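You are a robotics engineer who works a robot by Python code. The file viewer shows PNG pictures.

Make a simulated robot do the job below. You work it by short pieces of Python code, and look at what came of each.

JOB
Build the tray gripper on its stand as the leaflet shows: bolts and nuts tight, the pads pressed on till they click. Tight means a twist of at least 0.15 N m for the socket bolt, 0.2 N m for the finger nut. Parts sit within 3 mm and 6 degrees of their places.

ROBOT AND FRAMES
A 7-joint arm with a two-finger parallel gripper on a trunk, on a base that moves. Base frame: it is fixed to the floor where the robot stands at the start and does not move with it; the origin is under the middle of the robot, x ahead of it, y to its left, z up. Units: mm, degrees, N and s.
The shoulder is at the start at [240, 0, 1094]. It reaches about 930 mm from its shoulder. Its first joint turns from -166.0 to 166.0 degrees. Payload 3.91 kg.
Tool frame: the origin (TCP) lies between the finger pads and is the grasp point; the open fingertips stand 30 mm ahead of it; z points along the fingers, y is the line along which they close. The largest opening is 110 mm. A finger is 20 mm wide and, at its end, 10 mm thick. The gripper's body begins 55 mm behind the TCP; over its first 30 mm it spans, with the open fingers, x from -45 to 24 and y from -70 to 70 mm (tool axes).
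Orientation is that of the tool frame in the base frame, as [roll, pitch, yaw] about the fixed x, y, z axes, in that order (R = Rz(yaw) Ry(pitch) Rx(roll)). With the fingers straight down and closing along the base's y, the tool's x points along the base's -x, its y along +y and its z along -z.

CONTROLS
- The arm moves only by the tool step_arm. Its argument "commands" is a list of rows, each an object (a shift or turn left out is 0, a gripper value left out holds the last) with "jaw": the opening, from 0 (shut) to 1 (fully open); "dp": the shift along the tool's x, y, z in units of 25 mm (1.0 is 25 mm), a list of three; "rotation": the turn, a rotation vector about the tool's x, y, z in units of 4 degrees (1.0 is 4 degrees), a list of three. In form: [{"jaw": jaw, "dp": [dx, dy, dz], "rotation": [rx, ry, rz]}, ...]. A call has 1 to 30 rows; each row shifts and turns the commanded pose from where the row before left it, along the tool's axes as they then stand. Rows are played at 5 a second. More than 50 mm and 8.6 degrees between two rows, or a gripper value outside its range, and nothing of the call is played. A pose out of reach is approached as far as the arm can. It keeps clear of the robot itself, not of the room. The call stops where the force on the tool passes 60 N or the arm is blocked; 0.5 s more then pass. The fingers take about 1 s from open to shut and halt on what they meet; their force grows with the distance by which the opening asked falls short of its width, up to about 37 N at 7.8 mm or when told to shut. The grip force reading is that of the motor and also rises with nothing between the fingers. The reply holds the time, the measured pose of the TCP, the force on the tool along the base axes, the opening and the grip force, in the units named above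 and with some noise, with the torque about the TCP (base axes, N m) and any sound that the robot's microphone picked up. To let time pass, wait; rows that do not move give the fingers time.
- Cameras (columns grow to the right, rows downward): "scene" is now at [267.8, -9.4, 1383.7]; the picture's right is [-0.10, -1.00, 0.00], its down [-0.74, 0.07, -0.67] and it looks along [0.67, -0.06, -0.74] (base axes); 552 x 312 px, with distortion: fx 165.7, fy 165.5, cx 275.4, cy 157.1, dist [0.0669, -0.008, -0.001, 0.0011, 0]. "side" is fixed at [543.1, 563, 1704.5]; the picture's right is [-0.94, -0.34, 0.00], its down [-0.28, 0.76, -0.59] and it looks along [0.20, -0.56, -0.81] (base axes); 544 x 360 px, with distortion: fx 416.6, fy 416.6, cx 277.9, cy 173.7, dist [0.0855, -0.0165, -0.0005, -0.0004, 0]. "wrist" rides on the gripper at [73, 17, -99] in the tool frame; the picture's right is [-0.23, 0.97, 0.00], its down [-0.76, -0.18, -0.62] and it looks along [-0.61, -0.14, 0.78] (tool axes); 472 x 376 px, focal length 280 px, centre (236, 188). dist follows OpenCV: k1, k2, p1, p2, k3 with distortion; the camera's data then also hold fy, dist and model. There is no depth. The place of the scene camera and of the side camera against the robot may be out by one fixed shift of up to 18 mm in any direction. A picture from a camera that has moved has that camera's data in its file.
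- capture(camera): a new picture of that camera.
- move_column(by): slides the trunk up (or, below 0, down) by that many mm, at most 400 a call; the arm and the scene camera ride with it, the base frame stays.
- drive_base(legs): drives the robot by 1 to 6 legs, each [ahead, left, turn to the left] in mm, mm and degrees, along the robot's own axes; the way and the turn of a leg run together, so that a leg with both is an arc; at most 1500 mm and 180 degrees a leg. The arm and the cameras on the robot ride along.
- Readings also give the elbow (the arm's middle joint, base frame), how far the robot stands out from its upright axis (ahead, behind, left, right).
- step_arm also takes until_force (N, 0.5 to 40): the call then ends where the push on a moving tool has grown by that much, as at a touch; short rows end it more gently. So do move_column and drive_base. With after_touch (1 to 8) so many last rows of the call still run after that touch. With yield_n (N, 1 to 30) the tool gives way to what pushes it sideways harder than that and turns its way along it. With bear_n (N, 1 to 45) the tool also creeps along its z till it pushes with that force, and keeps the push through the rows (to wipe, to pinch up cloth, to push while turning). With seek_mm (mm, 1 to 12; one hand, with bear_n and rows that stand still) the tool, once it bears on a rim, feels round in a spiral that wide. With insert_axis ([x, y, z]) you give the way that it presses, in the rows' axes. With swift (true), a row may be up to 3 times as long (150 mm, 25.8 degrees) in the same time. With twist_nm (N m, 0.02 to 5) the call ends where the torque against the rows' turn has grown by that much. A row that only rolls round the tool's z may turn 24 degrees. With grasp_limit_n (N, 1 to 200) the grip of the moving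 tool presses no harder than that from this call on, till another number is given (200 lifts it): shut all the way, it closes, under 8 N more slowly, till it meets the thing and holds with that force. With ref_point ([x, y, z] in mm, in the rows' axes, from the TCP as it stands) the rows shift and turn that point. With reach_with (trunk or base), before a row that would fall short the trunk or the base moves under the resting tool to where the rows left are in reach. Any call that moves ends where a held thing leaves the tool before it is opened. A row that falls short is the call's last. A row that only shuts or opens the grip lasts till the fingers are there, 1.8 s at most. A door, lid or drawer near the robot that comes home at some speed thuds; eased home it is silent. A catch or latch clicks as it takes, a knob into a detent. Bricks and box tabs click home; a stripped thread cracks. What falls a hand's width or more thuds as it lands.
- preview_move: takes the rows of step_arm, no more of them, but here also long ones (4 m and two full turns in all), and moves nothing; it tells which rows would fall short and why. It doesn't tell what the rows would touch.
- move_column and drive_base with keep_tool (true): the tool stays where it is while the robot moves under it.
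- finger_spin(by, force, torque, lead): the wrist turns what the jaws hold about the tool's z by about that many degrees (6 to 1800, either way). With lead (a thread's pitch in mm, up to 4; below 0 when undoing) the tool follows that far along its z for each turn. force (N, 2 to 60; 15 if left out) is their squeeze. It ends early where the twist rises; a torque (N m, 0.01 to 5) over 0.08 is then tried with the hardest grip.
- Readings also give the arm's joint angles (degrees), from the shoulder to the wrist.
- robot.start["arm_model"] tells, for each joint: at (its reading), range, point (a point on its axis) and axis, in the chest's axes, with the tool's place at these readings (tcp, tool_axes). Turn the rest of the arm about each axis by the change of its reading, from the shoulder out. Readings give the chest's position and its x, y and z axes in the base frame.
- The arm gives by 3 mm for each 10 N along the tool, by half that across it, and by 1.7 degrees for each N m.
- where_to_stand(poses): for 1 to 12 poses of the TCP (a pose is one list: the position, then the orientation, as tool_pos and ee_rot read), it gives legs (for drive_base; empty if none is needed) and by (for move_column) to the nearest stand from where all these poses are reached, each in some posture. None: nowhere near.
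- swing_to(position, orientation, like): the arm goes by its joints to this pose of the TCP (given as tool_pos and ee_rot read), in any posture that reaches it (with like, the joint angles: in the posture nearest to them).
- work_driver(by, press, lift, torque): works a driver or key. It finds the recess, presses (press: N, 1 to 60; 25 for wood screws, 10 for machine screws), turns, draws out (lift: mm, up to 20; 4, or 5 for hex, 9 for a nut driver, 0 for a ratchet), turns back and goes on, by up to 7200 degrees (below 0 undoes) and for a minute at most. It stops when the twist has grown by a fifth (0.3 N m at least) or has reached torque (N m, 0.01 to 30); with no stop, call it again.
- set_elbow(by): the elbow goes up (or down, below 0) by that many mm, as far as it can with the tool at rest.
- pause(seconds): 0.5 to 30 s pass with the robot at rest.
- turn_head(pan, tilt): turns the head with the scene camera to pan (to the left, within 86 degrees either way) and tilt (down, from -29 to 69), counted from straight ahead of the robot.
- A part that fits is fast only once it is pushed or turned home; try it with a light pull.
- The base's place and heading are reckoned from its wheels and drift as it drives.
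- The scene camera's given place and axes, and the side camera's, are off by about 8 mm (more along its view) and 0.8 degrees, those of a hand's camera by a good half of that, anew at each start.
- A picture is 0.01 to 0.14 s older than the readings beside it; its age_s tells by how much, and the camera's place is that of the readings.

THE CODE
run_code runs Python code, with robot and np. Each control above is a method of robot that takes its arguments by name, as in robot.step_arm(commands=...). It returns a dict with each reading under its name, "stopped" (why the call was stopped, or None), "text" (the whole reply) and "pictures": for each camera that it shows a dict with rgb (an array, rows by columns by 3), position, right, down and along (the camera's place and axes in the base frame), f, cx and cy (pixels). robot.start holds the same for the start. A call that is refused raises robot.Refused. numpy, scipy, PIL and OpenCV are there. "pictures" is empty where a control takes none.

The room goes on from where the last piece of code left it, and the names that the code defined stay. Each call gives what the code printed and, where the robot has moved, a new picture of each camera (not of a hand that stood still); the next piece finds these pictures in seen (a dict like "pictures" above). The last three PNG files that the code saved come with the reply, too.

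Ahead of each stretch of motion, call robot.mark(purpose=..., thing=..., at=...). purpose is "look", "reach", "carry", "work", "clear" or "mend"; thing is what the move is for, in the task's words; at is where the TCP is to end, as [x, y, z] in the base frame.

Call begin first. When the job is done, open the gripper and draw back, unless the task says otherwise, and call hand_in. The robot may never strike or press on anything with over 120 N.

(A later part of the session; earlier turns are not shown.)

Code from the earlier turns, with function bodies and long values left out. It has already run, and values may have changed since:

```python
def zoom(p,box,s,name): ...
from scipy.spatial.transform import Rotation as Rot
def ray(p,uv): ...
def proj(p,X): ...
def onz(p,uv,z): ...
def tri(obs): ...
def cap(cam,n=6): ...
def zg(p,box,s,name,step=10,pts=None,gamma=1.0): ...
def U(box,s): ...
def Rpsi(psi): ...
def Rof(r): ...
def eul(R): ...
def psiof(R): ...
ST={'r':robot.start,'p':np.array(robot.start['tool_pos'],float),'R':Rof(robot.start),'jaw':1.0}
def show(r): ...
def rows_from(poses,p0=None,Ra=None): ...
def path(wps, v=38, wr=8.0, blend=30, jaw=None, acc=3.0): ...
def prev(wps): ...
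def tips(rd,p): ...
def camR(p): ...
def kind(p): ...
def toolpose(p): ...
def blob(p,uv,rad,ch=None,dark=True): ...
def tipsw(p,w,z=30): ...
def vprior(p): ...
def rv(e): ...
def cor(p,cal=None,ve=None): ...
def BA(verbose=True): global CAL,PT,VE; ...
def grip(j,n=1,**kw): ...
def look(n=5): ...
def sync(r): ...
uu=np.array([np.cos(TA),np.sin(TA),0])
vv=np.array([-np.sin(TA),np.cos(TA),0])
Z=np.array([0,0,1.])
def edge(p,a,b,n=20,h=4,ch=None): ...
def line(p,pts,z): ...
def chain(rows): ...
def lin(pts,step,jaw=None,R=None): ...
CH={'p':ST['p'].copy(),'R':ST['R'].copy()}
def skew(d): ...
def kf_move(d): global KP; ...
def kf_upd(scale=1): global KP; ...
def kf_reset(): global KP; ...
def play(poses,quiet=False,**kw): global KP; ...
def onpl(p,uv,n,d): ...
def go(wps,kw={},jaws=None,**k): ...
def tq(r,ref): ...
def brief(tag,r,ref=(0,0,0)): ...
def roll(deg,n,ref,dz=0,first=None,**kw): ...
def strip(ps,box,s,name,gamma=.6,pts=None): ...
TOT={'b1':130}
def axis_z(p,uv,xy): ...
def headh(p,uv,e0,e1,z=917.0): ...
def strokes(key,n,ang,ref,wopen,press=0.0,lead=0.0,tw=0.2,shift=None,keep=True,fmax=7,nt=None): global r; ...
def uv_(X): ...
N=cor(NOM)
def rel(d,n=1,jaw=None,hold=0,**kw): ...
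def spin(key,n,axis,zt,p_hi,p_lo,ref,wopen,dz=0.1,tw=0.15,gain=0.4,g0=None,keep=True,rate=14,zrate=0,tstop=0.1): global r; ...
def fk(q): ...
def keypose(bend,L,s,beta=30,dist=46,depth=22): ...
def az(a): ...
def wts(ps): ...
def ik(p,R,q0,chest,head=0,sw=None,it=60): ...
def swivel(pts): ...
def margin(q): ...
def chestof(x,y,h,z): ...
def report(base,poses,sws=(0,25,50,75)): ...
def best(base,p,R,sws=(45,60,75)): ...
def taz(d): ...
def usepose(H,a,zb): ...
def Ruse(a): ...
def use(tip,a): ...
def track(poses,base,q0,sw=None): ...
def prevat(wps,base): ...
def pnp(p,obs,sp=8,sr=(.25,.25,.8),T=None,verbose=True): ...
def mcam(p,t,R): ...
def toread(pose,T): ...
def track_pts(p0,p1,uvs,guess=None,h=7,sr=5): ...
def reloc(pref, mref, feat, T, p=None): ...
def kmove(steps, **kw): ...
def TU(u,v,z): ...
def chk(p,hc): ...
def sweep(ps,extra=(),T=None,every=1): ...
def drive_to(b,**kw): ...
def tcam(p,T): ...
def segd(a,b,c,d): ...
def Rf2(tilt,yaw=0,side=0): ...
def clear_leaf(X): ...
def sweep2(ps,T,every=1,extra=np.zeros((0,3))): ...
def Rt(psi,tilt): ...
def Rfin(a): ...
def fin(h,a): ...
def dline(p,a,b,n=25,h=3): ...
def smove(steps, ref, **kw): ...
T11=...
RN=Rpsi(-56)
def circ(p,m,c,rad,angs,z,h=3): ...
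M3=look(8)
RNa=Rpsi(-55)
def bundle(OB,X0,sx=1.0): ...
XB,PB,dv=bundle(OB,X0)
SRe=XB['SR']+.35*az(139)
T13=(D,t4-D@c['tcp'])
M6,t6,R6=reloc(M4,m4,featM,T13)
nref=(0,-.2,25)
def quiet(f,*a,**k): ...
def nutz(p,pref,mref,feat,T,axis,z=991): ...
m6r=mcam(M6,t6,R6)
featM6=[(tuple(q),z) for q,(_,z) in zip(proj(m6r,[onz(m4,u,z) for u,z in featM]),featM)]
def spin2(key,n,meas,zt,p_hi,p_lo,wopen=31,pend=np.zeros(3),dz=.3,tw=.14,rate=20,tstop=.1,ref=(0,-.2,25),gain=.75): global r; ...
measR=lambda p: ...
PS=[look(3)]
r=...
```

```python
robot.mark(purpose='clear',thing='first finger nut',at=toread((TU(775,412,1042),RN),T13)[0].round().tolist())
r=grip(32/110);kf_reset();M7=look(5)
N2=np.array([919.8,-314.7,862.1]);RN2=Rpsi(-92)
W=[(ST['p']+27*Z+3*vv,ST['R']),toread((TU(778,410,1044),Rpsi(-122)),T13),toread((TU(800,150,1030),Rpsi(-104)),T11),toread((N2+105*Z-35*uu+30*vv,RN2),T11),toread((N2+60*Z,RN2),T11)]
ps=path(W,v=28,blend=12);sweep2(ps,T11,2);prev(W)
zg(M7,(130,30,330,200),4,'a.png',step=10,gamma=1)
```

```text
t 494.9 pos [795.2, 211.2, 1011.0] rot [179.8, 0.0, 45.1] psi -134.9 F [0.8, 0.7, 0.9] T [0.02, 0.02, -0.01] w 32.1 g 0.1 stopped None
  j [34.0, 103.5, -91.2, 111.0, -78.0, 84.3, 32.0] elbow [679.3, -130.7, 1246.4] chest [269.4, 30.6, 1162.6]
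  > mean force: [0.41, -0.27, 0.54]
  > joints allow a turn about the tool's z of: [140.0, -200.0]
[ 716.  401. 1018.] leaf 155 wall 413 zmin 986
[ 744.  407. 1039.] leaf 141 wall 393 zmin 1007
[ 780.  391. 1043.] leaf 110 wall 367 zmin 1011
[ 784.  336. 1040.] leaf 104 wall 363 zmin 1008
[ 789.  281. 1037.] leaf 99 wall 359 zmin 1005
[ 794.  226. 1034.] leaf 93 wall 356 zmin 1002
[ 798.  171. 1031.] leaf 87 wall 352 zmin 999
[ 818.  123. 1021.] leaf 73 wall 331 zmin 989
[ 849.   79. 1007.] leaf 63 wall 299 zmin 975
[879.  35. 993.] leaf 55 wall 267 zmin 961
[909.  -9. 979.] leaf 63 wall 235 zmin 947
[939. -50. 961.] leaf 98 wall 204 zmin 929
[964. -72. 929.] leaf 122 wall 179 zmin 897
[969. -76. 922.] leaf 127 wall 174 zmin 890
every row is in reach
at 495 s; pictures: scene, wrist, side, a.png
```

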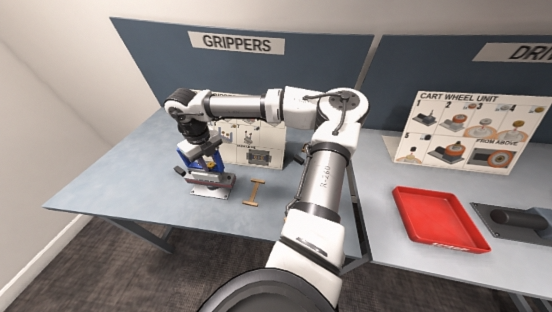

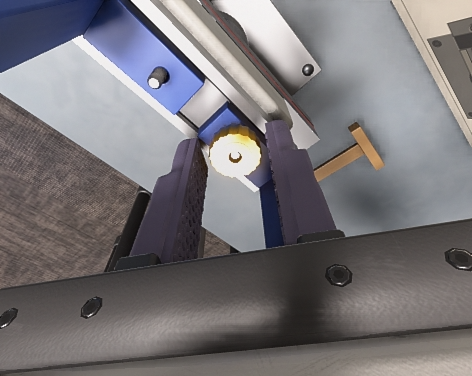

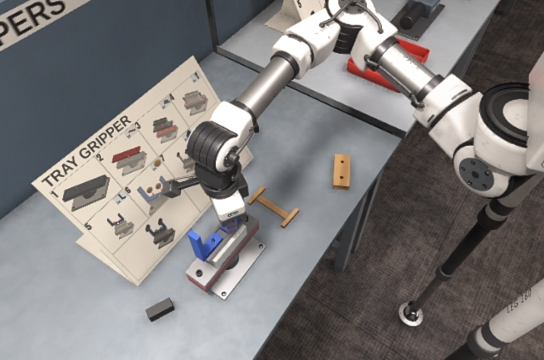

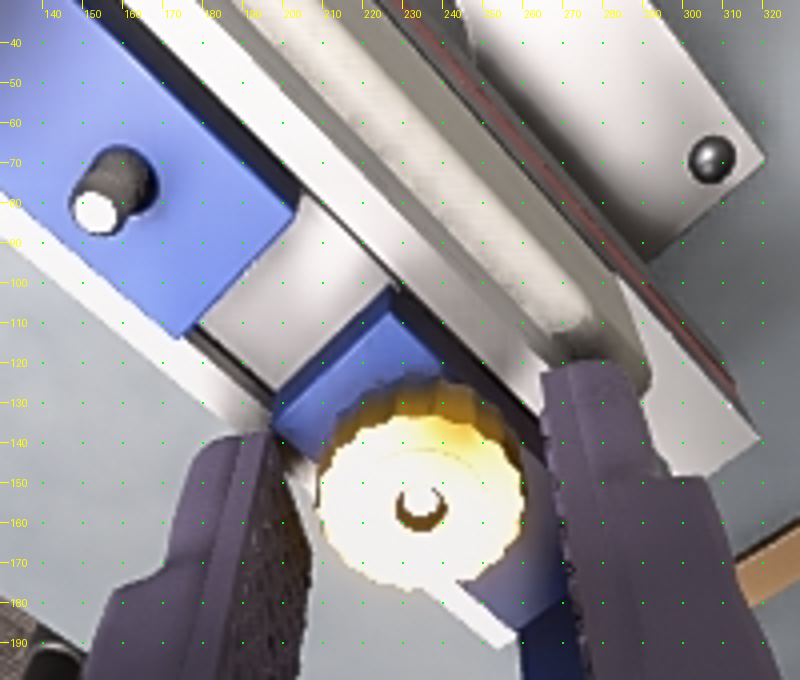

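```python
def go_up(pre,W,jaws=None,kw={},**k):
    p0=CH['p'].copy();R0_=CH['R'].copy()
    ST['p']=p0+pre[-1]*Z;ST['R']=R0_;ps=[(p0+h*Z,R0_,None) for h in pre]+path(W,**k);ST['p']=p0
    for fr,j in (jaws or []):
        for i in range(int(fr*len(ps)),len(ps)): ps[i]=(ps[i][0],ps[i][1],j)
    return play(ps,**kw)
robot.mark(purpose='reach',thing='second finger nut',at=toread((N2+21*Z,RN2),T11)[0].round().tolist())
r=go_up([5,13],W,v=28,blend=12,jaws=[(.5,40/110)])
O1=look(8);m=cor(O1);q=proj(tcam(O1,T11),[N2])[0];print(q)
zg(O1,(170,70,300,180),8,'a.png',step=10,gamma=.8,pts=[q])
```

```text
t 501.0 pos [924.9, -309.4, 924.7] rot [179.9, -0.1, 88.0] psi -92.0 F [0.0, 0.1, 0.4] T [-0.03, 0.01, 0.04] w 40.4 g 0.2 stopped None
  j [63.2, 89.1, -94.2, 61.7, -88.7, 85.8, -88.7] elbow [567.7, -273.9, 1155.8] chest [269.4, 30.5, 1162.7]
  > joints allow a turn about the tool's z of: [260.0, -80.0]
  pose [ 925.29 -309.23  924.41] err [0.54 2.47 2.28] [-0.12 -0.05 -0.27] vs chain [0.54 2.47 2.28] [-0.12 -0.05 -0.27]
[234.96 123.09]
at 501 s; pictures: scene, wrist, side, a.png
```

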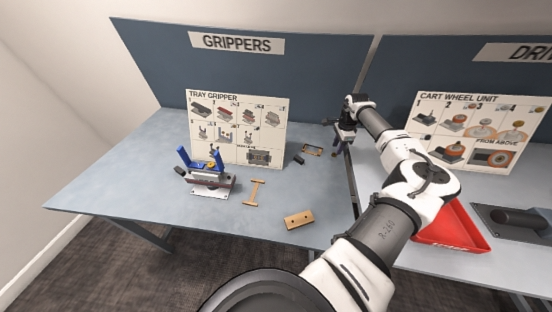

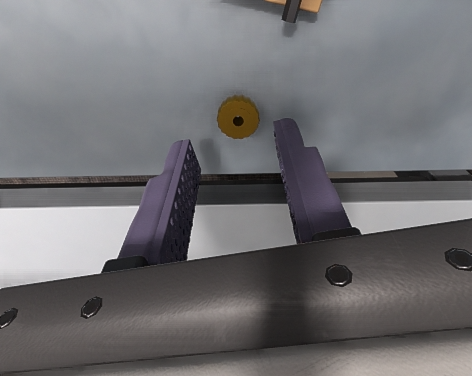

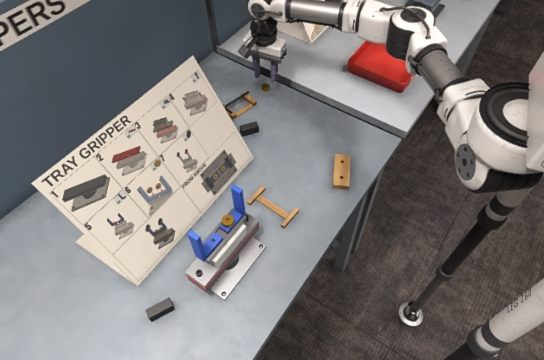

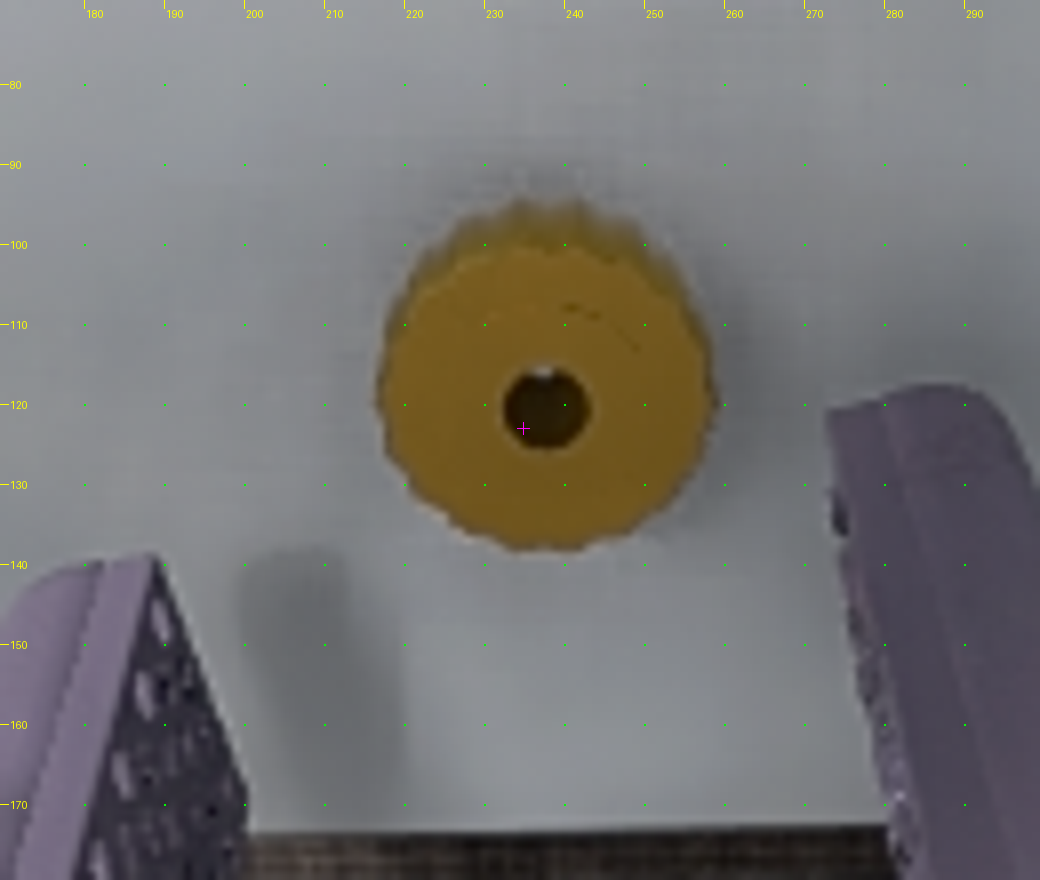

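```python
hN=blob(O1,(237.8,120.7),8);Nn=onz(m,hN,861.7);print(hN,Nn,'still',blob(look(4),hN,8),CH['p'],ST['p'])
r=go([(np.r_[Nn[:2],905],RN2),(np.r_[Nn[:2],883.5],RN2)],v=12,blend=4,acc=2)
O2=look(8);m2=cor(O2);q=proj(m2,[Nn])[0];h2=blob(O2,q,10);e=m2['tR'].T@(onz(m2,h2,861.7)-m2['tcp']);print(q,h2,e)
if abs(e[0])<4 and abs(e[1])<5:
    d=np.array([e[0]*.9 if abs(e[0])>.6 else 0,0,(e[2]-21)*.8 if abs(e[2]-21)>1.5 else 0])
    r=robot.step_arm(commands=([{'dp':(d/25).tolist()}] if d.any() else [])+[{'jaw':0},{'jaw':0}]);sync(r);show(r);kf_reset()
    O3=look(8);m3=cor(O3);h3=blob(O3,(234.5,158.3),10)
    tG=(m3['tcp']+ST['p'])/2;RGm=Rot.from_matrix([m3['tR'],ST['R']]).mean().as_matrix();mm=mcam(O3,tG,RGm)
    nT=RGm.T@(onz(mm,h3,861.7)-tG);nZ=RGm.T@Z;print(h3,nT,nZ,tG)
    strip([M3,O3],(170,100,300,200),5,'a.png',gamma=.8)
```

```text
(np.float64(237.78815080789948), np.float64(120.81567923399164)) [ 926.74 -310.72  861.7 ] still (np.float64(237.78476230899827), np.float64(120.82054329371817)) [ 925.09 -310.55  923.93] [ 925.29 -309.23  924.41]
t 502.4 pos [925.1, -311.5, 884.0] rot [179.9, 0.0, 88.0] psi -92.0 F [0.3, -0.5, -1.2] T [0.04, 0.01, -0.02] w 40.4 g 0.0 stopped None
  j [62.5, 86.1, -96.0, 59.9, -90.4, 82.7, -89.5] elbow [566.1, -267.0, 1135.8] chest [269.5, 30.6, 1162.6]
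  > joints allow a turn about the tool's z of: [260.0, -80.0]
  pose [ 926.52 -311.51  883.  ] err [-0.22 -0.79 -0.5 ] [-0.03 -0.16 -0.08] vs chain [-0.22 -0.79 -0.5 ] [-0.03 -0.16 -0.08]
[234.63 155.2 ] (np.float64(235.08056951423788), np.float64(154.58844221105528)) [ 1.09  0.42 21.31]
t 503.4 pos [925.6, -310.4, 883.4] rot [179.9, 0.0, 88.0] psi -92.0 F [-0.7, 0.2, 0.9] T [0.0, 0.04, 0.01] w 24.7 g 37.1 stopped None
  j [62.6, 86.1, -96.1, 60.3, -90.4, 82.7, -89.3] elbow [571.2, -269.4, 1137.1] chest [269.5, 30.6, 1162.6]
  > mean force: [-0.45, 0.12, 0.35]
  > joints allow a turn about the tool's z of: [260.0, -80.0]
(np.float64(234.55320413351382), np.float64(157.21080260160454)) [-0.96 -0.32 22.39] [-0.  0. -1.] [ 926.   -310.88  884.09]
at 503 s; pictures: scene, wrist, side, a.png
```

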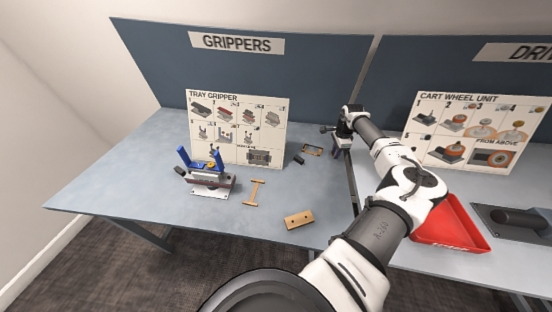

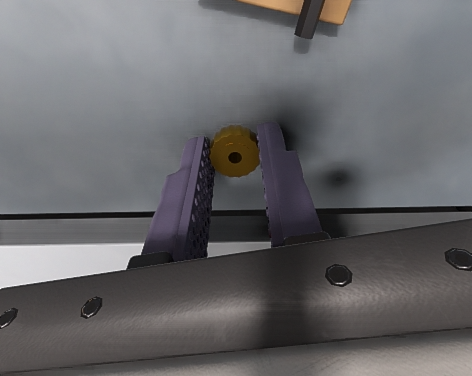

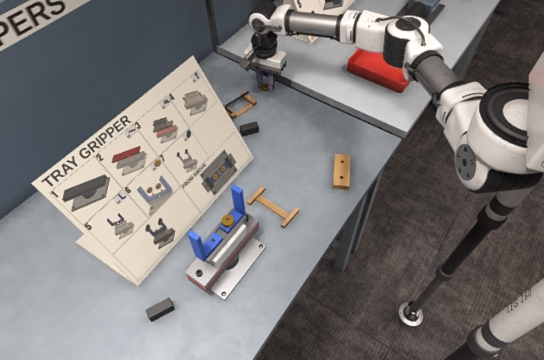

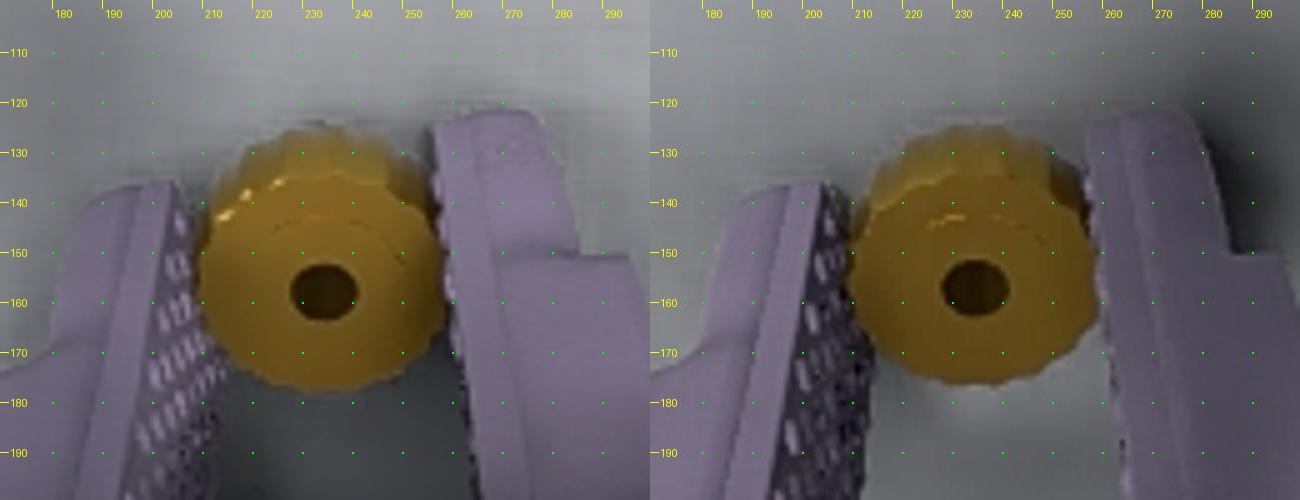

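```python
nT=onpl(N,h3,[0,0,1],21.5);nB=nT+np.array([0,0,13]);print(nT)
SLe=XB['SL']-.15*vv
robot.mark(purpose='carry',thing='second finger nut onto the left stud',at=toread((SLe+29*Z,RNa),T13)[0].round().tolist())
W=[(ST['p']+55*Z-4*uu,ST['R']),toread((TU(812,150,1022),Rpsi(-75)),T11),toread((TU(772,432,1046),RNa),T13),toread((TU(722,436,1043),RNa),T13),toread((TU(716,442,1037),RNa),T13)]
ps=path(W,v=30,blend=20);sweep2(ps,T11,3)
r=go(W,v=30,blend=20)
O4=look(8);m=tcam(O4,T13)
zg(O4,(90,20,330,220),5,'a.png',step=10,gamma=.8,pts=proj(m,list(XB.values())))
```

```text
[-0.41 -0.19 21.5 ]
[969. -75. 894.] leaf 130 wall 174 zmin 862
[947. -48. 949.] leaf 94 wall 195 zmin 917
[899.  23. 975.] leaf 52 wall 241 zmin 943
[ 850.   94. 1001.] leaf 51 wall 288 zmin 969
[ 809.  169. 1024.] leaf 69 wall 328 zmin 992
[ 797.  257. 1031.] leaf 84 wall 340 zmin 999
[ 784.  346. 1038.] leaf 99 wall 354 zmin 1006
[ 767.  429. 1045.] leaf 119 wall 373 zmin 1013
[ 716.  443. 1037.] leaf 159 wall 424 zmin 1005
[ 716.  443. 1037.] leaf 159 wall 424 zmin 1005
t 508.8 pos [805.9, 251.0, 1041.0] rot [179.9, -0.5, 125.2] psi -54.8 F [-0.5, -0.1, -0.9] T [-0.01, 0.0, -0.01] w 24.7 g 38.0 stopped None
  j [27.5, 100.5, -85.9, 104.6, -78.6, 91.0, -46.8] elbow [699.9, -96.0, 1230.3] chest [269.6, 30.6, 1162.9]
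  > joints allow a turn about the tool's z of: [220.0, -120.0]
  pose [ 806.29  251.33 1040.33] err [ 0.23 -2.34  1.94] [ 0.23  0.24 -0.25] vs chain [ 0.23 -2.34  1.94] [ 0.23  0.24 -0.25]
at 509 s; pictures: scene, wrist, side, a.png
```

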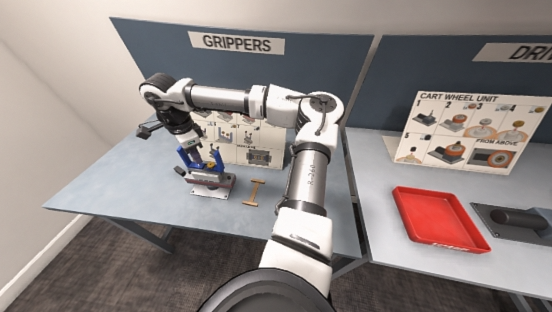

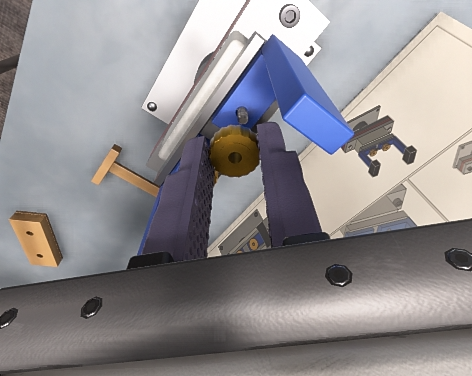

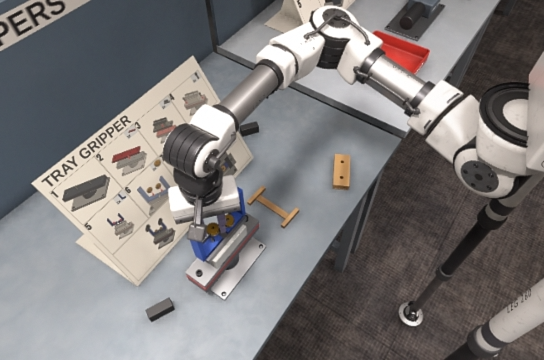

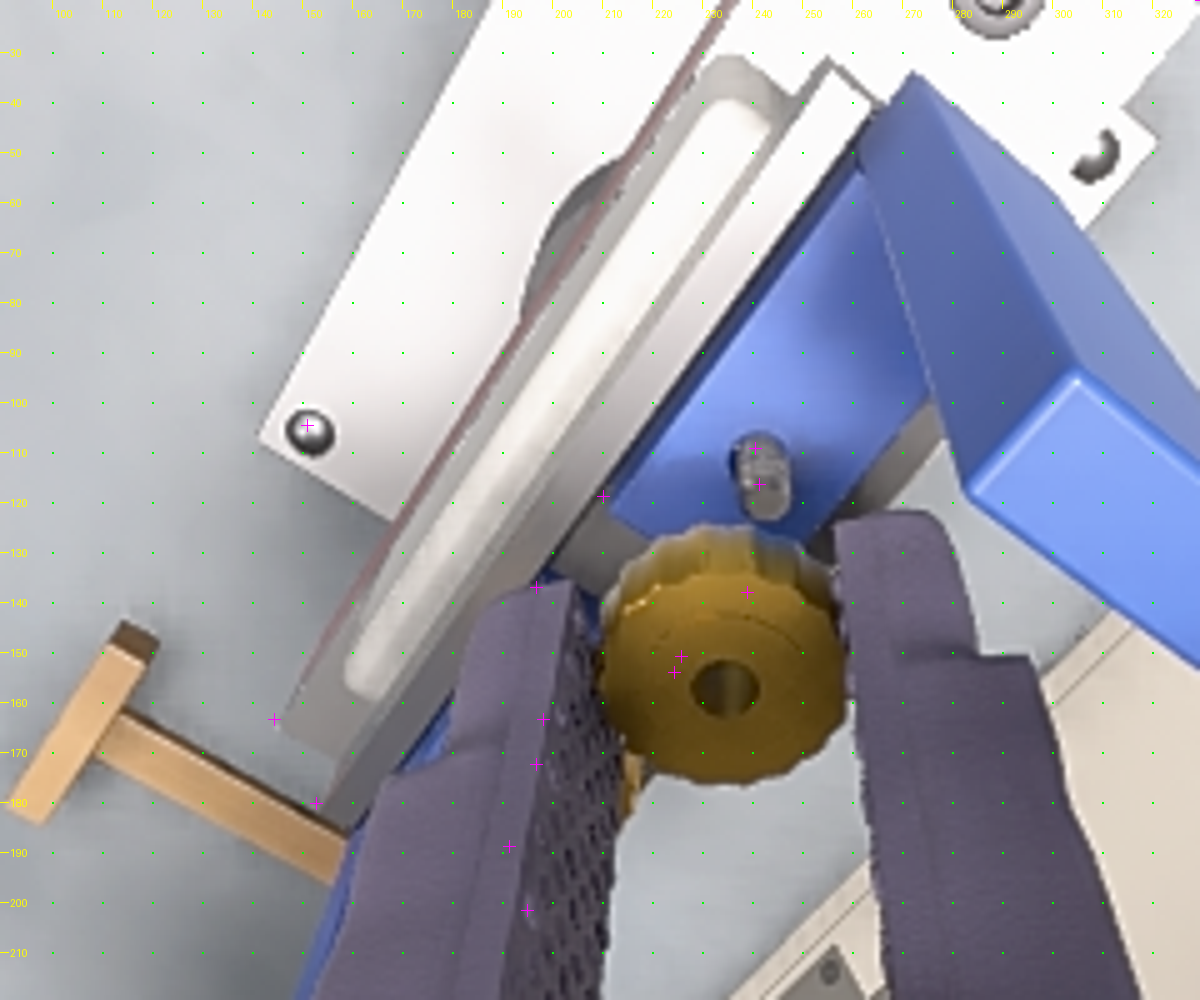

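```python
oa=U((90,20),5)
zg(O4,(225,98,260,133),16,'b.png',step=10,gamma=.8,pts=[(242.7,119.2)])
t4,R4,T14=pnp(O4,[(XB['SL'],(242.7,119.2),.3),(XB['hL'],oa(760,461),.6),(XB['fR'],oa(310,432),.5),(XB['FR0'],oa(279,729),.7),(XB['RE0'],oa(319,815),.7),(XB['tL0'],oa(609,511),.6),(XB['HL'],(289.8,16.5),.6)],sp=3,T=T13)
m4=mcam(O4,t4,R4);SLe=onz(m4,(242.7,119.2),984.4);print(uv_(SLe))
d=SLe+3.5*Z-(t4+R4@nB);w=np.degrees(np.cross(-R4[:,2],Z))*.7;print(uv_(d),w)
r=smove([(d*f,w*f) for f in (.2,.35,.3,.15)],nB)
featO=[(oa(310,432),856.5),(oa(828,62),964),(oa(1096,157),856.5),(oa(279,729),916.6),(oa(358,680),950),(oa(914,76),964),(oa(130,645),862)]
O5,t5,R5=reloc(O4,m4,featO,T14)
print(uv_(t5+R5@nB-SLe),uv_(-R5[:,2])*57.3)
zg(O5,(90,20,330,220),5,'a.png',step=10,gamma=.8,pts=proj(mcam(O5,t5,R5),[onz(m4,*f) for f in featO]+[XB['HL']]))
```

```text
pnp [-1.21  1.05 -0.6   0.03 -0.07  0.06] res [[-0.1, 0.0], [0.1, 0.2], [0.0, 0.3], [-0.3, -0.2], [0.4, -0.3], [0.1, -0.3], [0.1, -0.1]]
[716.36 446.5  984.4 ]
[  0.95   6.27 -15.94] [-0.18 -0.12  0.  ]
s t 510.0 [809.4, 259.6, 1026.1] psi -54.8 F [-0.2, -0.7, -0.1] T [0.02, 0.02, -0.01] Tax -0.01 w 24.7 g 37.0  []
pnp [ 0.42 -0.52 -0.77  0.04  0.2   0.11] res [[0.2, -0.2], [-0.1, 0.3], [-0.0, -0.3], [-1.2, 2.4], [0.5, -1.0], [0.1, -0.1], [-0.0, 0.1]]
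[0.57 1.39 3.64] [ 0.41 -0.22 57.3 ]
at 510 s; pictures: scene, wrist, side, b.png, a.png
```

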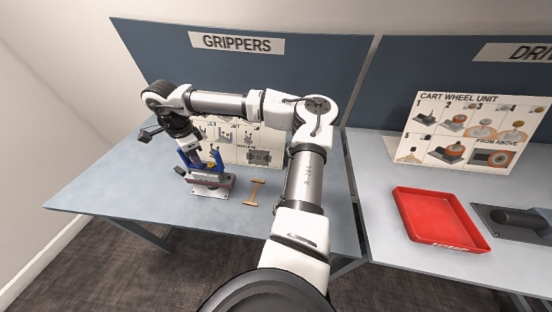

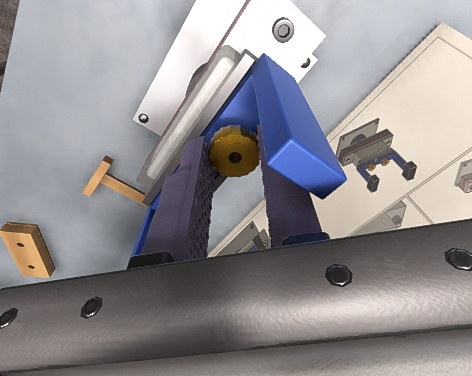

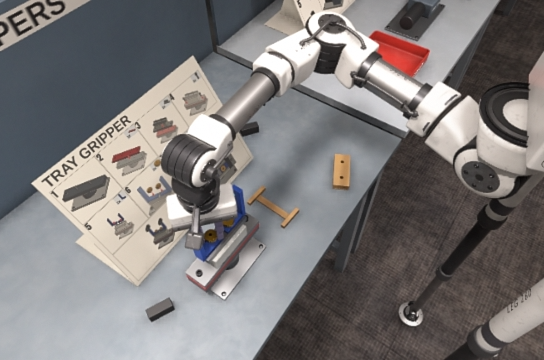

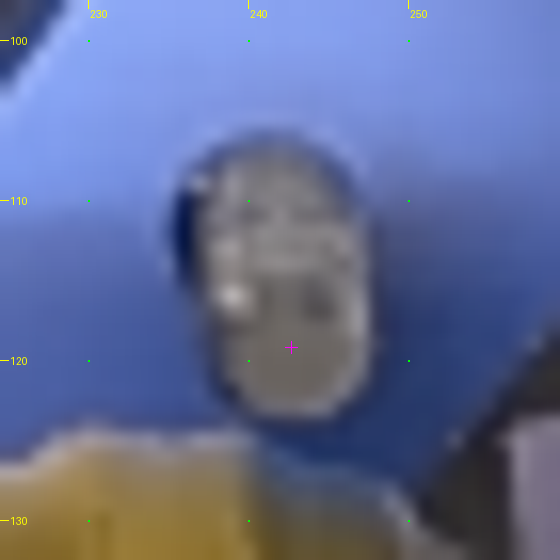

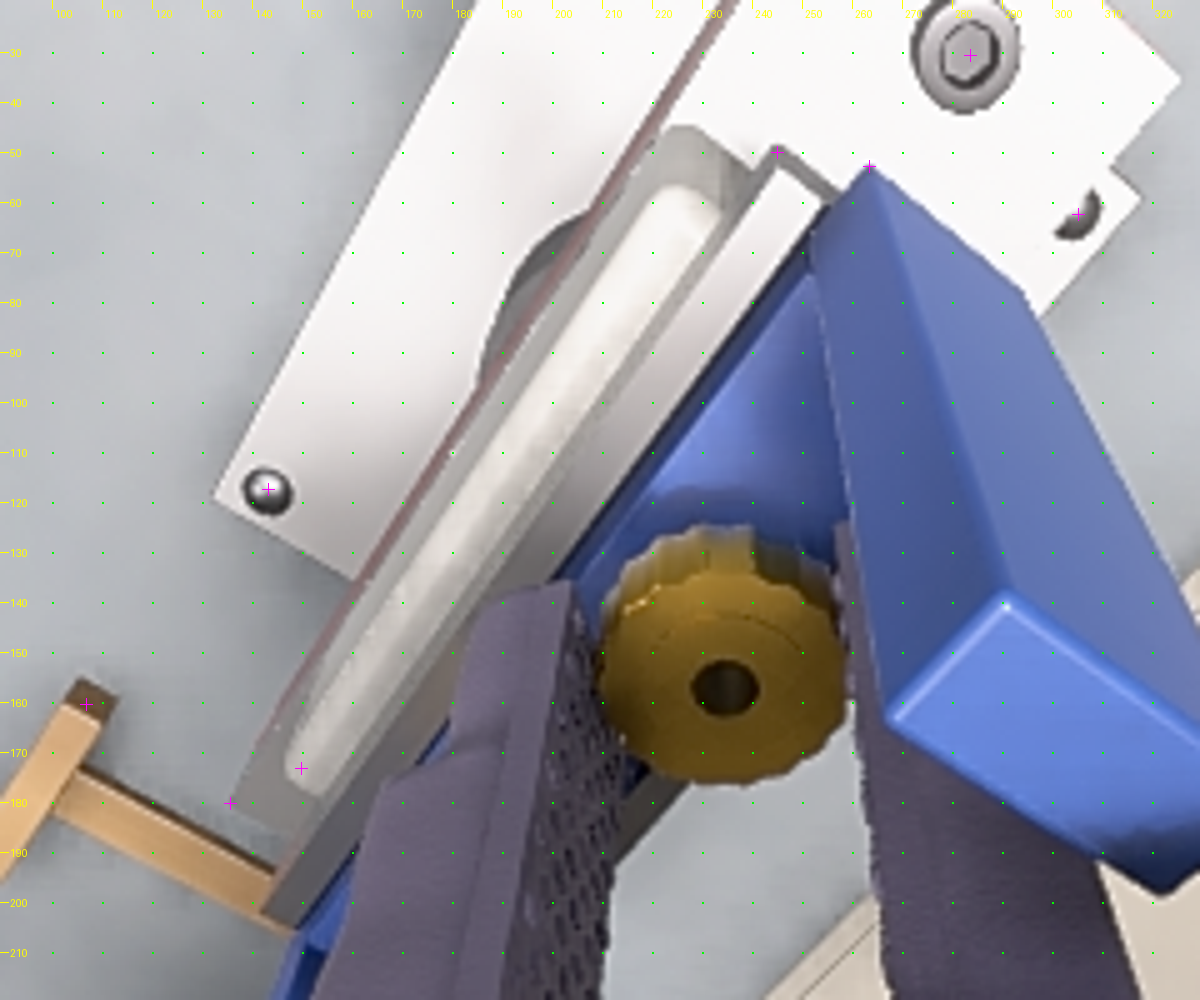

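```python
m5=mcam(O5,t5,R5)
featO5=[(oa(268,491),856.5),(oa(777,153),964),(oa(1078,214),856.5),(oa(966,55),922),(oa(869,167),964),(oa(87,704),862),(oa(1180,81),916.6)]
robot.mark(purpose='work',thing='start the second finger nut on its stud',at=(ST['p']-10*Z).round().tolist())
r=smove([(-.7*Z-.25*uu-.6*vv,0)]*2+[(-.8*Z,0)]*16,nB,until_force=3)
O6,t6,R6=reloc(O5,m5,featO5,T14)
print(uv_(t6+R6@nB-SLe),uv_(-R6[:,2])*57.3,blob(O6,h3,10),h3)
zg(O6,(90,20,330,220),5,'a.png',step=10,gamma=.8,pts=proj(mcam(O6,t6,R6),[onz(m5,*f) for f in featO5]))
```

```text
s t 513.1 [807.0, 258.5, 1016.5] psi -54.6 F [-2.4, 0.8, -0.2] T [-0.02, 0.11, 0.0] Tax 0.00 w 24.7 g 37.1 stopped in row 13: the force on the tool changed by as much as was asked; the commanded pose now lies on the row's line, as far along as the tool got []
pnp [ 1.85 -0.67 -0.5   0.08  0.24  0.03] res [[0.1, -0.1], [-0.0, 0.1], [-0.3, -0.3], [-0.2, -0.0], [0.2, -0.0], [0.0, 0.1], [0.2, 0.2]]
[-0.3   0.03 -4.68] [ 0.53 -0.11 57.3 ] (np.float64(234.37529821985683), np.float64(157.2383189576069)) (np.float64(234.55320413351382), np.float64(157.21080260160454))
at 513 s; pictures: scene, wrist, side, a.png
```

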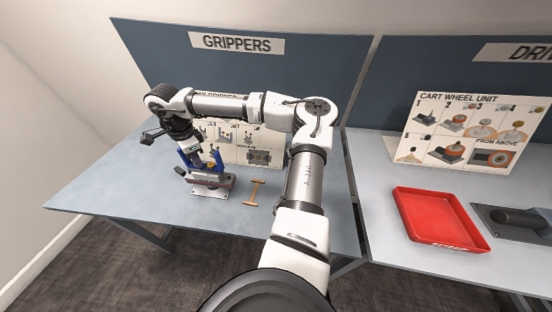

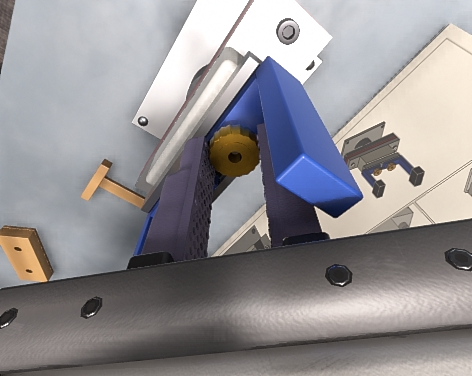

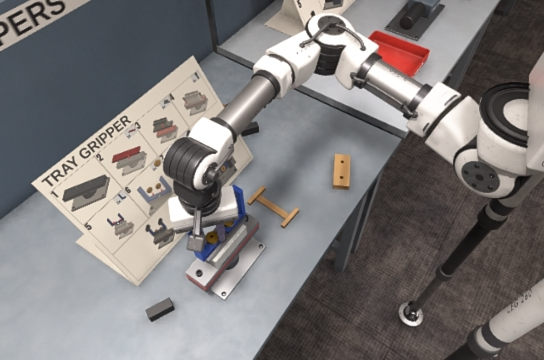

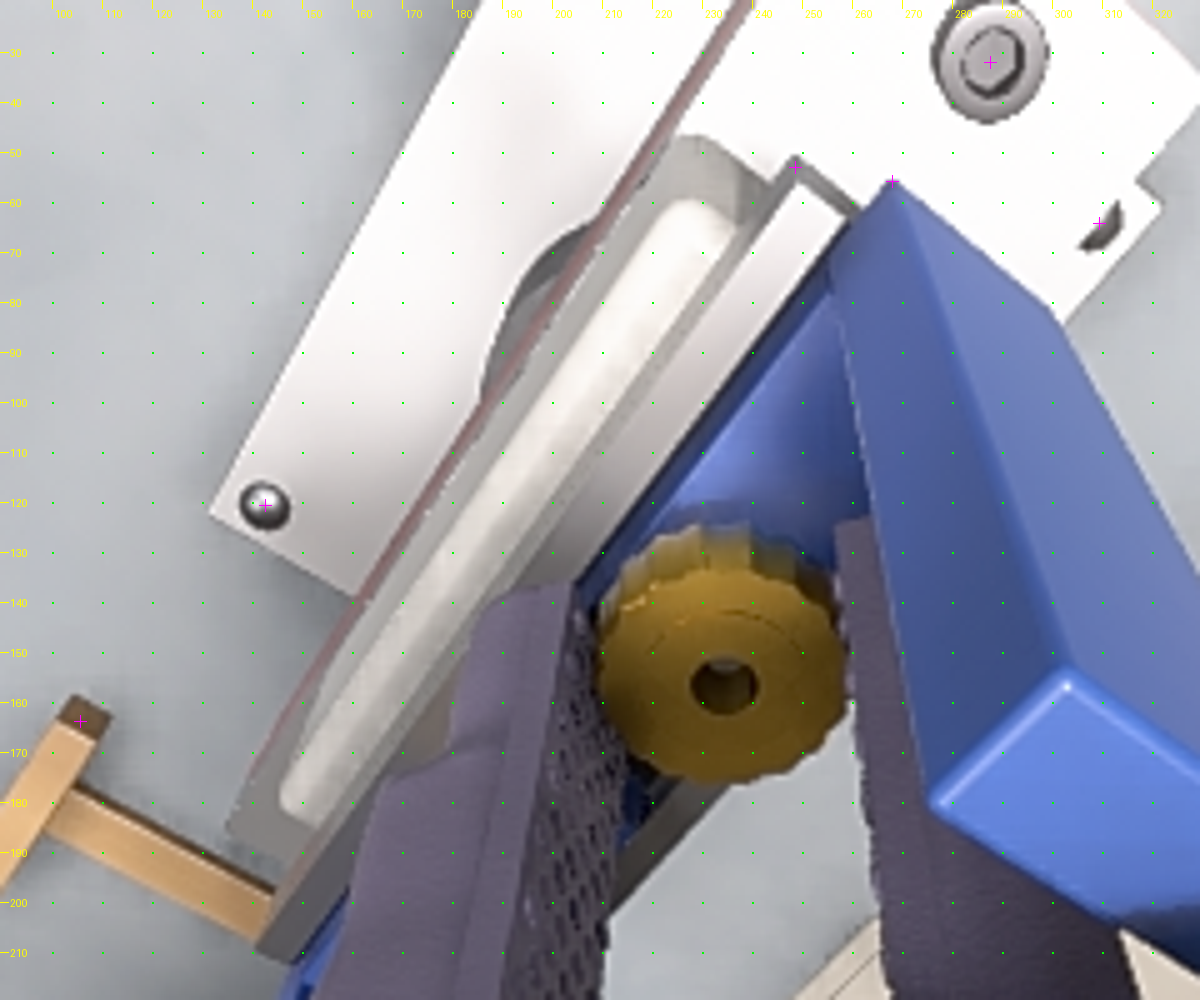

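```python
m6l=mcam(O6,t6,R6)
featO6=[(oa(265,505),856.5),(oa(795,167),964),(oa(1100,224),856.5),(oa(990,62),922),(oa(81,722),862),(oa(685,205),950)]
measL=lambda p:nutz(p,O6,m6l,featO6,T14,SLe)
print(measL(O6))
robot.mark(purpose='work',thing='screw the second finger nut down',at=(ST['p']-4*Z).round().tolist())
r=roll(99,6,(-.4,-.2,25),dz=1.5,twist_nm=.15);sync(r);brief('first',r,nref);TOT['nL']=99
PS=[look(3)]
if not r['stopped'] and np.linalg.norm(r['contact_force'])<12:
    spin2('nL',6,measL,27.8,-56,-153,dz=.4)
strip(PS,(170,40,330,200),2,'a.png',gamma=.8)
```

```text
(np.float64(991.56), [-0.3, 0.4, 29.9])
first t 514.7 [807.2, 258.5, 1016.2] psi -153.5 F [-5.0, -0.1, 4.9] T [-0.04, 0.07, 0.06] Tax 0.06 w 24.8 g 37.2  []
195 z991.50 off[1.3, 1.1, 27.9] t 519.4 [806.5, 258.3, 1014.6] psi -153.0 F [-1.9, -0.2, 1.7] T [-0.07, -0.03, 0.0] Tax -0.00 w 24.6 g 37.0  []
293 z991.27 off[0.1, -0.1, 27.9] t 523.8 [806.7, 257.8, 1013.3] psi -153.1 F [-0.9, 2.5, 0.5] T [0.01, 0.03, 0.0] Tax -0.00 w 24.7 g 37.0  []
390 z991.04 off[-0.1, -0.3, 27.7] t 527.8 [805.9, 257.5, 1012.7] psi -153.0 F [-3.1, -0.4, 0.2] T [0.02, -0.04, 0.04] Tax 0.04 w 24.3 g 37.1  []
487 z990.67 off[0.3, -0.4, 26.7] t 531.9 [808.7, 258.2, 1012.9] psi -152.7 F [0.0, 0.4, 0.5] T [0.03, -0.02, 0.01] Tax 0.01 w 24.7 g 37.5  []
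584 z990.38 off[0.0, 0.6, 25.6] t 536.0 [807.7, 257.2, 1013.9] psi -153.2 F [4.0, 0.4, -0.2] T [-0.01, -0.01, 0.01] Tax 0.01 w 24.8 g 37.0  []
681 z990.10 off[-0.2, -0.6, 28.1] t 540.2 [807.7, 258.3, 1012.9] psi -152.8 F [1.0, -0.7, -0.1] T [0.04, -0.1, 0.03] Tax 0.03 w 24.6 g 36.9  []
at 540 s; pictures: scene, wrist, side, a.png
```

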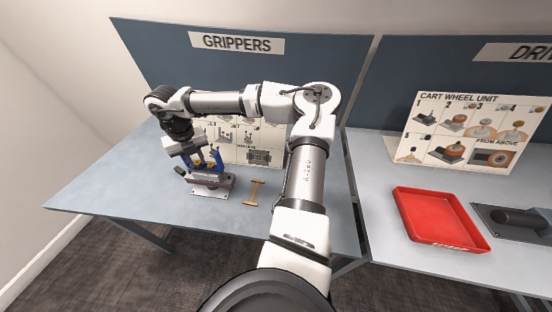

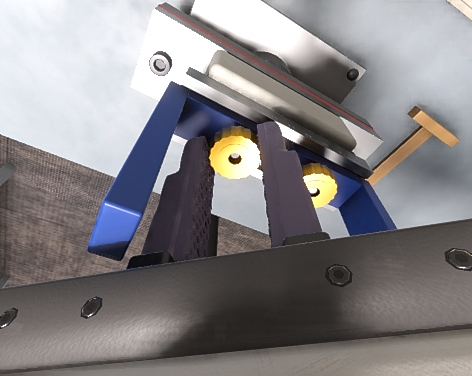

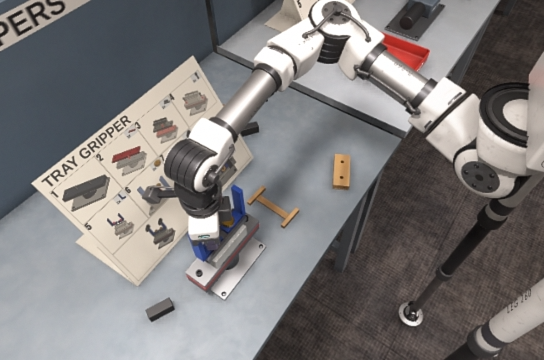

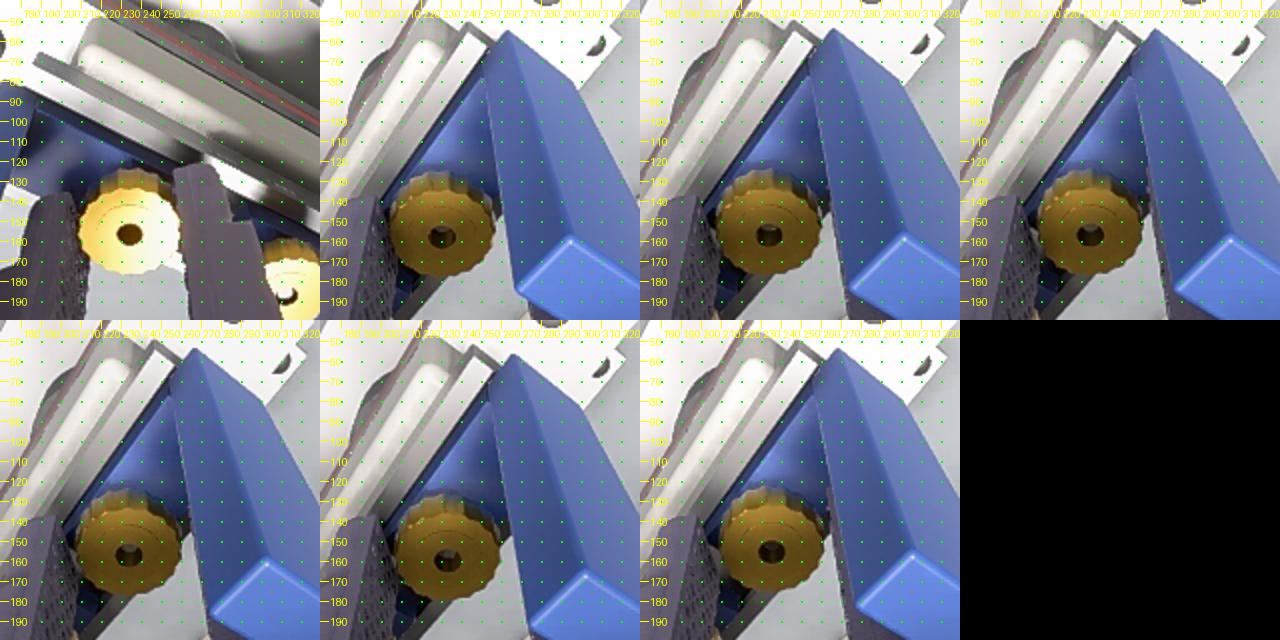

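```python
PS=[]
spin2('nL',7,measL,26.6,-56,-153,dz=.3)
if not r['stopped'] and abs(tq(r,nref))<.1 and np.linalg.norm(r['contact_force'])<12 and r['grip_force']>5:
    spin2('nL',3,measL,26.2,-56,-153,dz=.25,rate=7,tw=.2)
strip(PS,(170,40,330,200),2,'a.png',gamma=.8)
```

```text
778 z989.90 off[-0.3, 0.0, 28.4] t 544.6 [806.1, 257.9, 1011.8] psi -153.0 F [-0.7, 2.1, 3.1] T [0.0, 0.0, 0.05] Tax 0.05 w 23.9 g 37.1  []
875 z989.35 off[-0.4, 0.4, 24.9] t 548.9 [807.9, 258.2, 1012.9] psi -152.9 F [0.2, 2.3, -0.4] T [0.0, -0.04, 0.02] Tax 0.02 w 24.3 g 37.0  []
972 z989.31 off[-0.3, 0.1, 25.8] t 553.0 [808.0, 258.3, 1013.0] psi -153.1 F [1.4, 2.1, 0.2] T [-0.06, -0.02, 0.06] Tax 0.06 w 24.7 g 36.8  []
1069 z988.83 off[-0.4, -0.0, 26.6] t 557.0 [807.8, 258.1, 1012.7] psi -152.9 F [0.5, 4.3, 2.7] T [-0.07, -0.03, 0.04] Tax 0.04 w 24.6 g 37.2  []
1166 z988.72 off[-0.5, 0.3, 25.8] t 561.5 [807.0, 257.9, 1012.4] psi -153.0 F [2.8, 0.4, 3.6] T [0.02, 0.01, 0.03] Tax 0.03 w 24.2 g 37.0  []
1263 z988.44 off[0.2, -0.2, 26.4] t 565.8 [806.3, 257.7, 1011.3] psi -152.7 F [-2.8, -1.0, 0.6] T [-0.01, 0.02, 0.03] Tax 0.03 w 24.5 g 37.0  []
1360 z988.15 off[-0.0, -0.3, 24.8] t 570.3 [805.5, 257.7, 1012.5] psi -153.1 F [-2.3, -0.2, 1.2] T [-0.04, -0.01, 0.05] Tax 0.05 w 24.7 g 37.2  []
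1447 z987.79 off[0.2, 0.1, 25.2] t 576.5 [807.0, 258.5, 1013.2] psi -143.3 F [0.4, 1.0, 0.1] T [-0.01, 0.03, -0.12] Tax -0.12 w 24.7 g 37.8 stopped in row 16: the torque grew by the amount asked; the commanded pose is now the measured one []
at 577 s; pictures: scene, wrist, side, a.png
```

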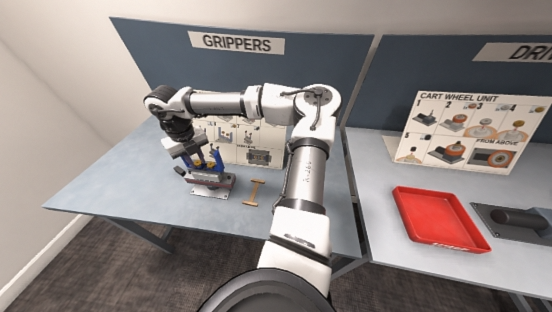

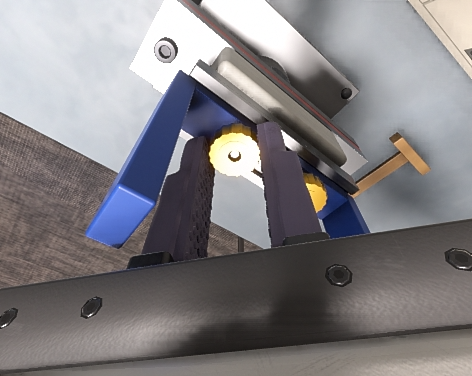

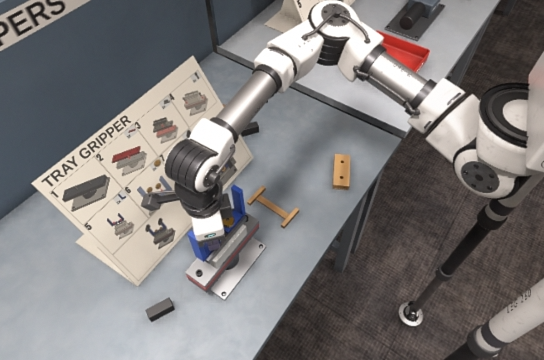

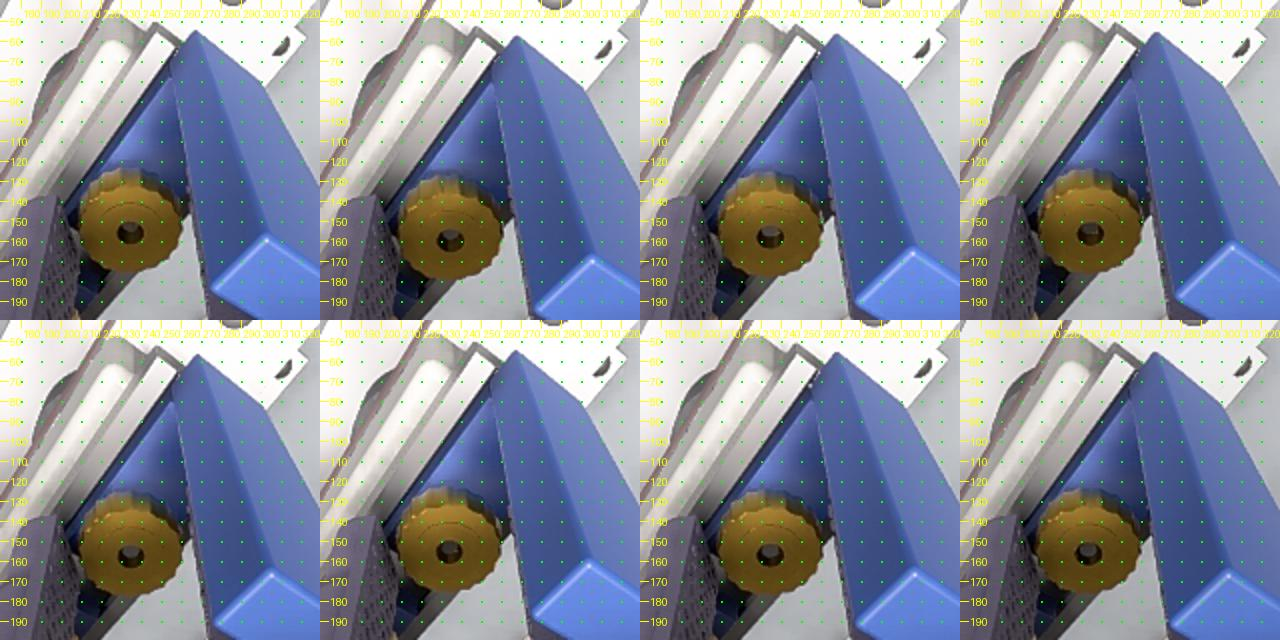

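```python
robot.mark(purpose='work',thing='tighten the second finger nut',at=ST['p'].round().tolist())
PS=[look(3)]
for a,n in ((6,3),(3,2),(3,2)):
    r=roll(a,n,nref);sync(r);brief('t',r,nref);PS.append(look(3))
    if tq(r,nref)>.33 or r['stopped']: break
strip(PS,(195,115,275,190),5,'a.png',gamma=1.6)
O7=look(8);zg(O7,(70,0,400,260),3.5,'b.png',step=20,gamma=1)
```

```text
t t 577.5 [807.0, 258.5, 1013.2] psi -148.4 F [-0.4, 0.5, 0.5] T [0.11, 0.05, 0.33] Tax 0.33 w 24.7 g 37.2  []
t t 578.1 [806.8, 258.4, 1013.1] psi -151.3 F [0.7, 1.7, 2.5] T [0.06, -0.01, 0.3] Tax 0.30 w 24.8 g 36.7  []
t t 578.8 [805.4, 258.0, 1011.8] psi -154.3 F [0.0, 3.2, 0.3] T [0.02, -0.01, 0.29] Tax 0.29 w 25.0 g 36.5  []
at 579 s; pictures: scene, wrist, side, a.png, b.png
```

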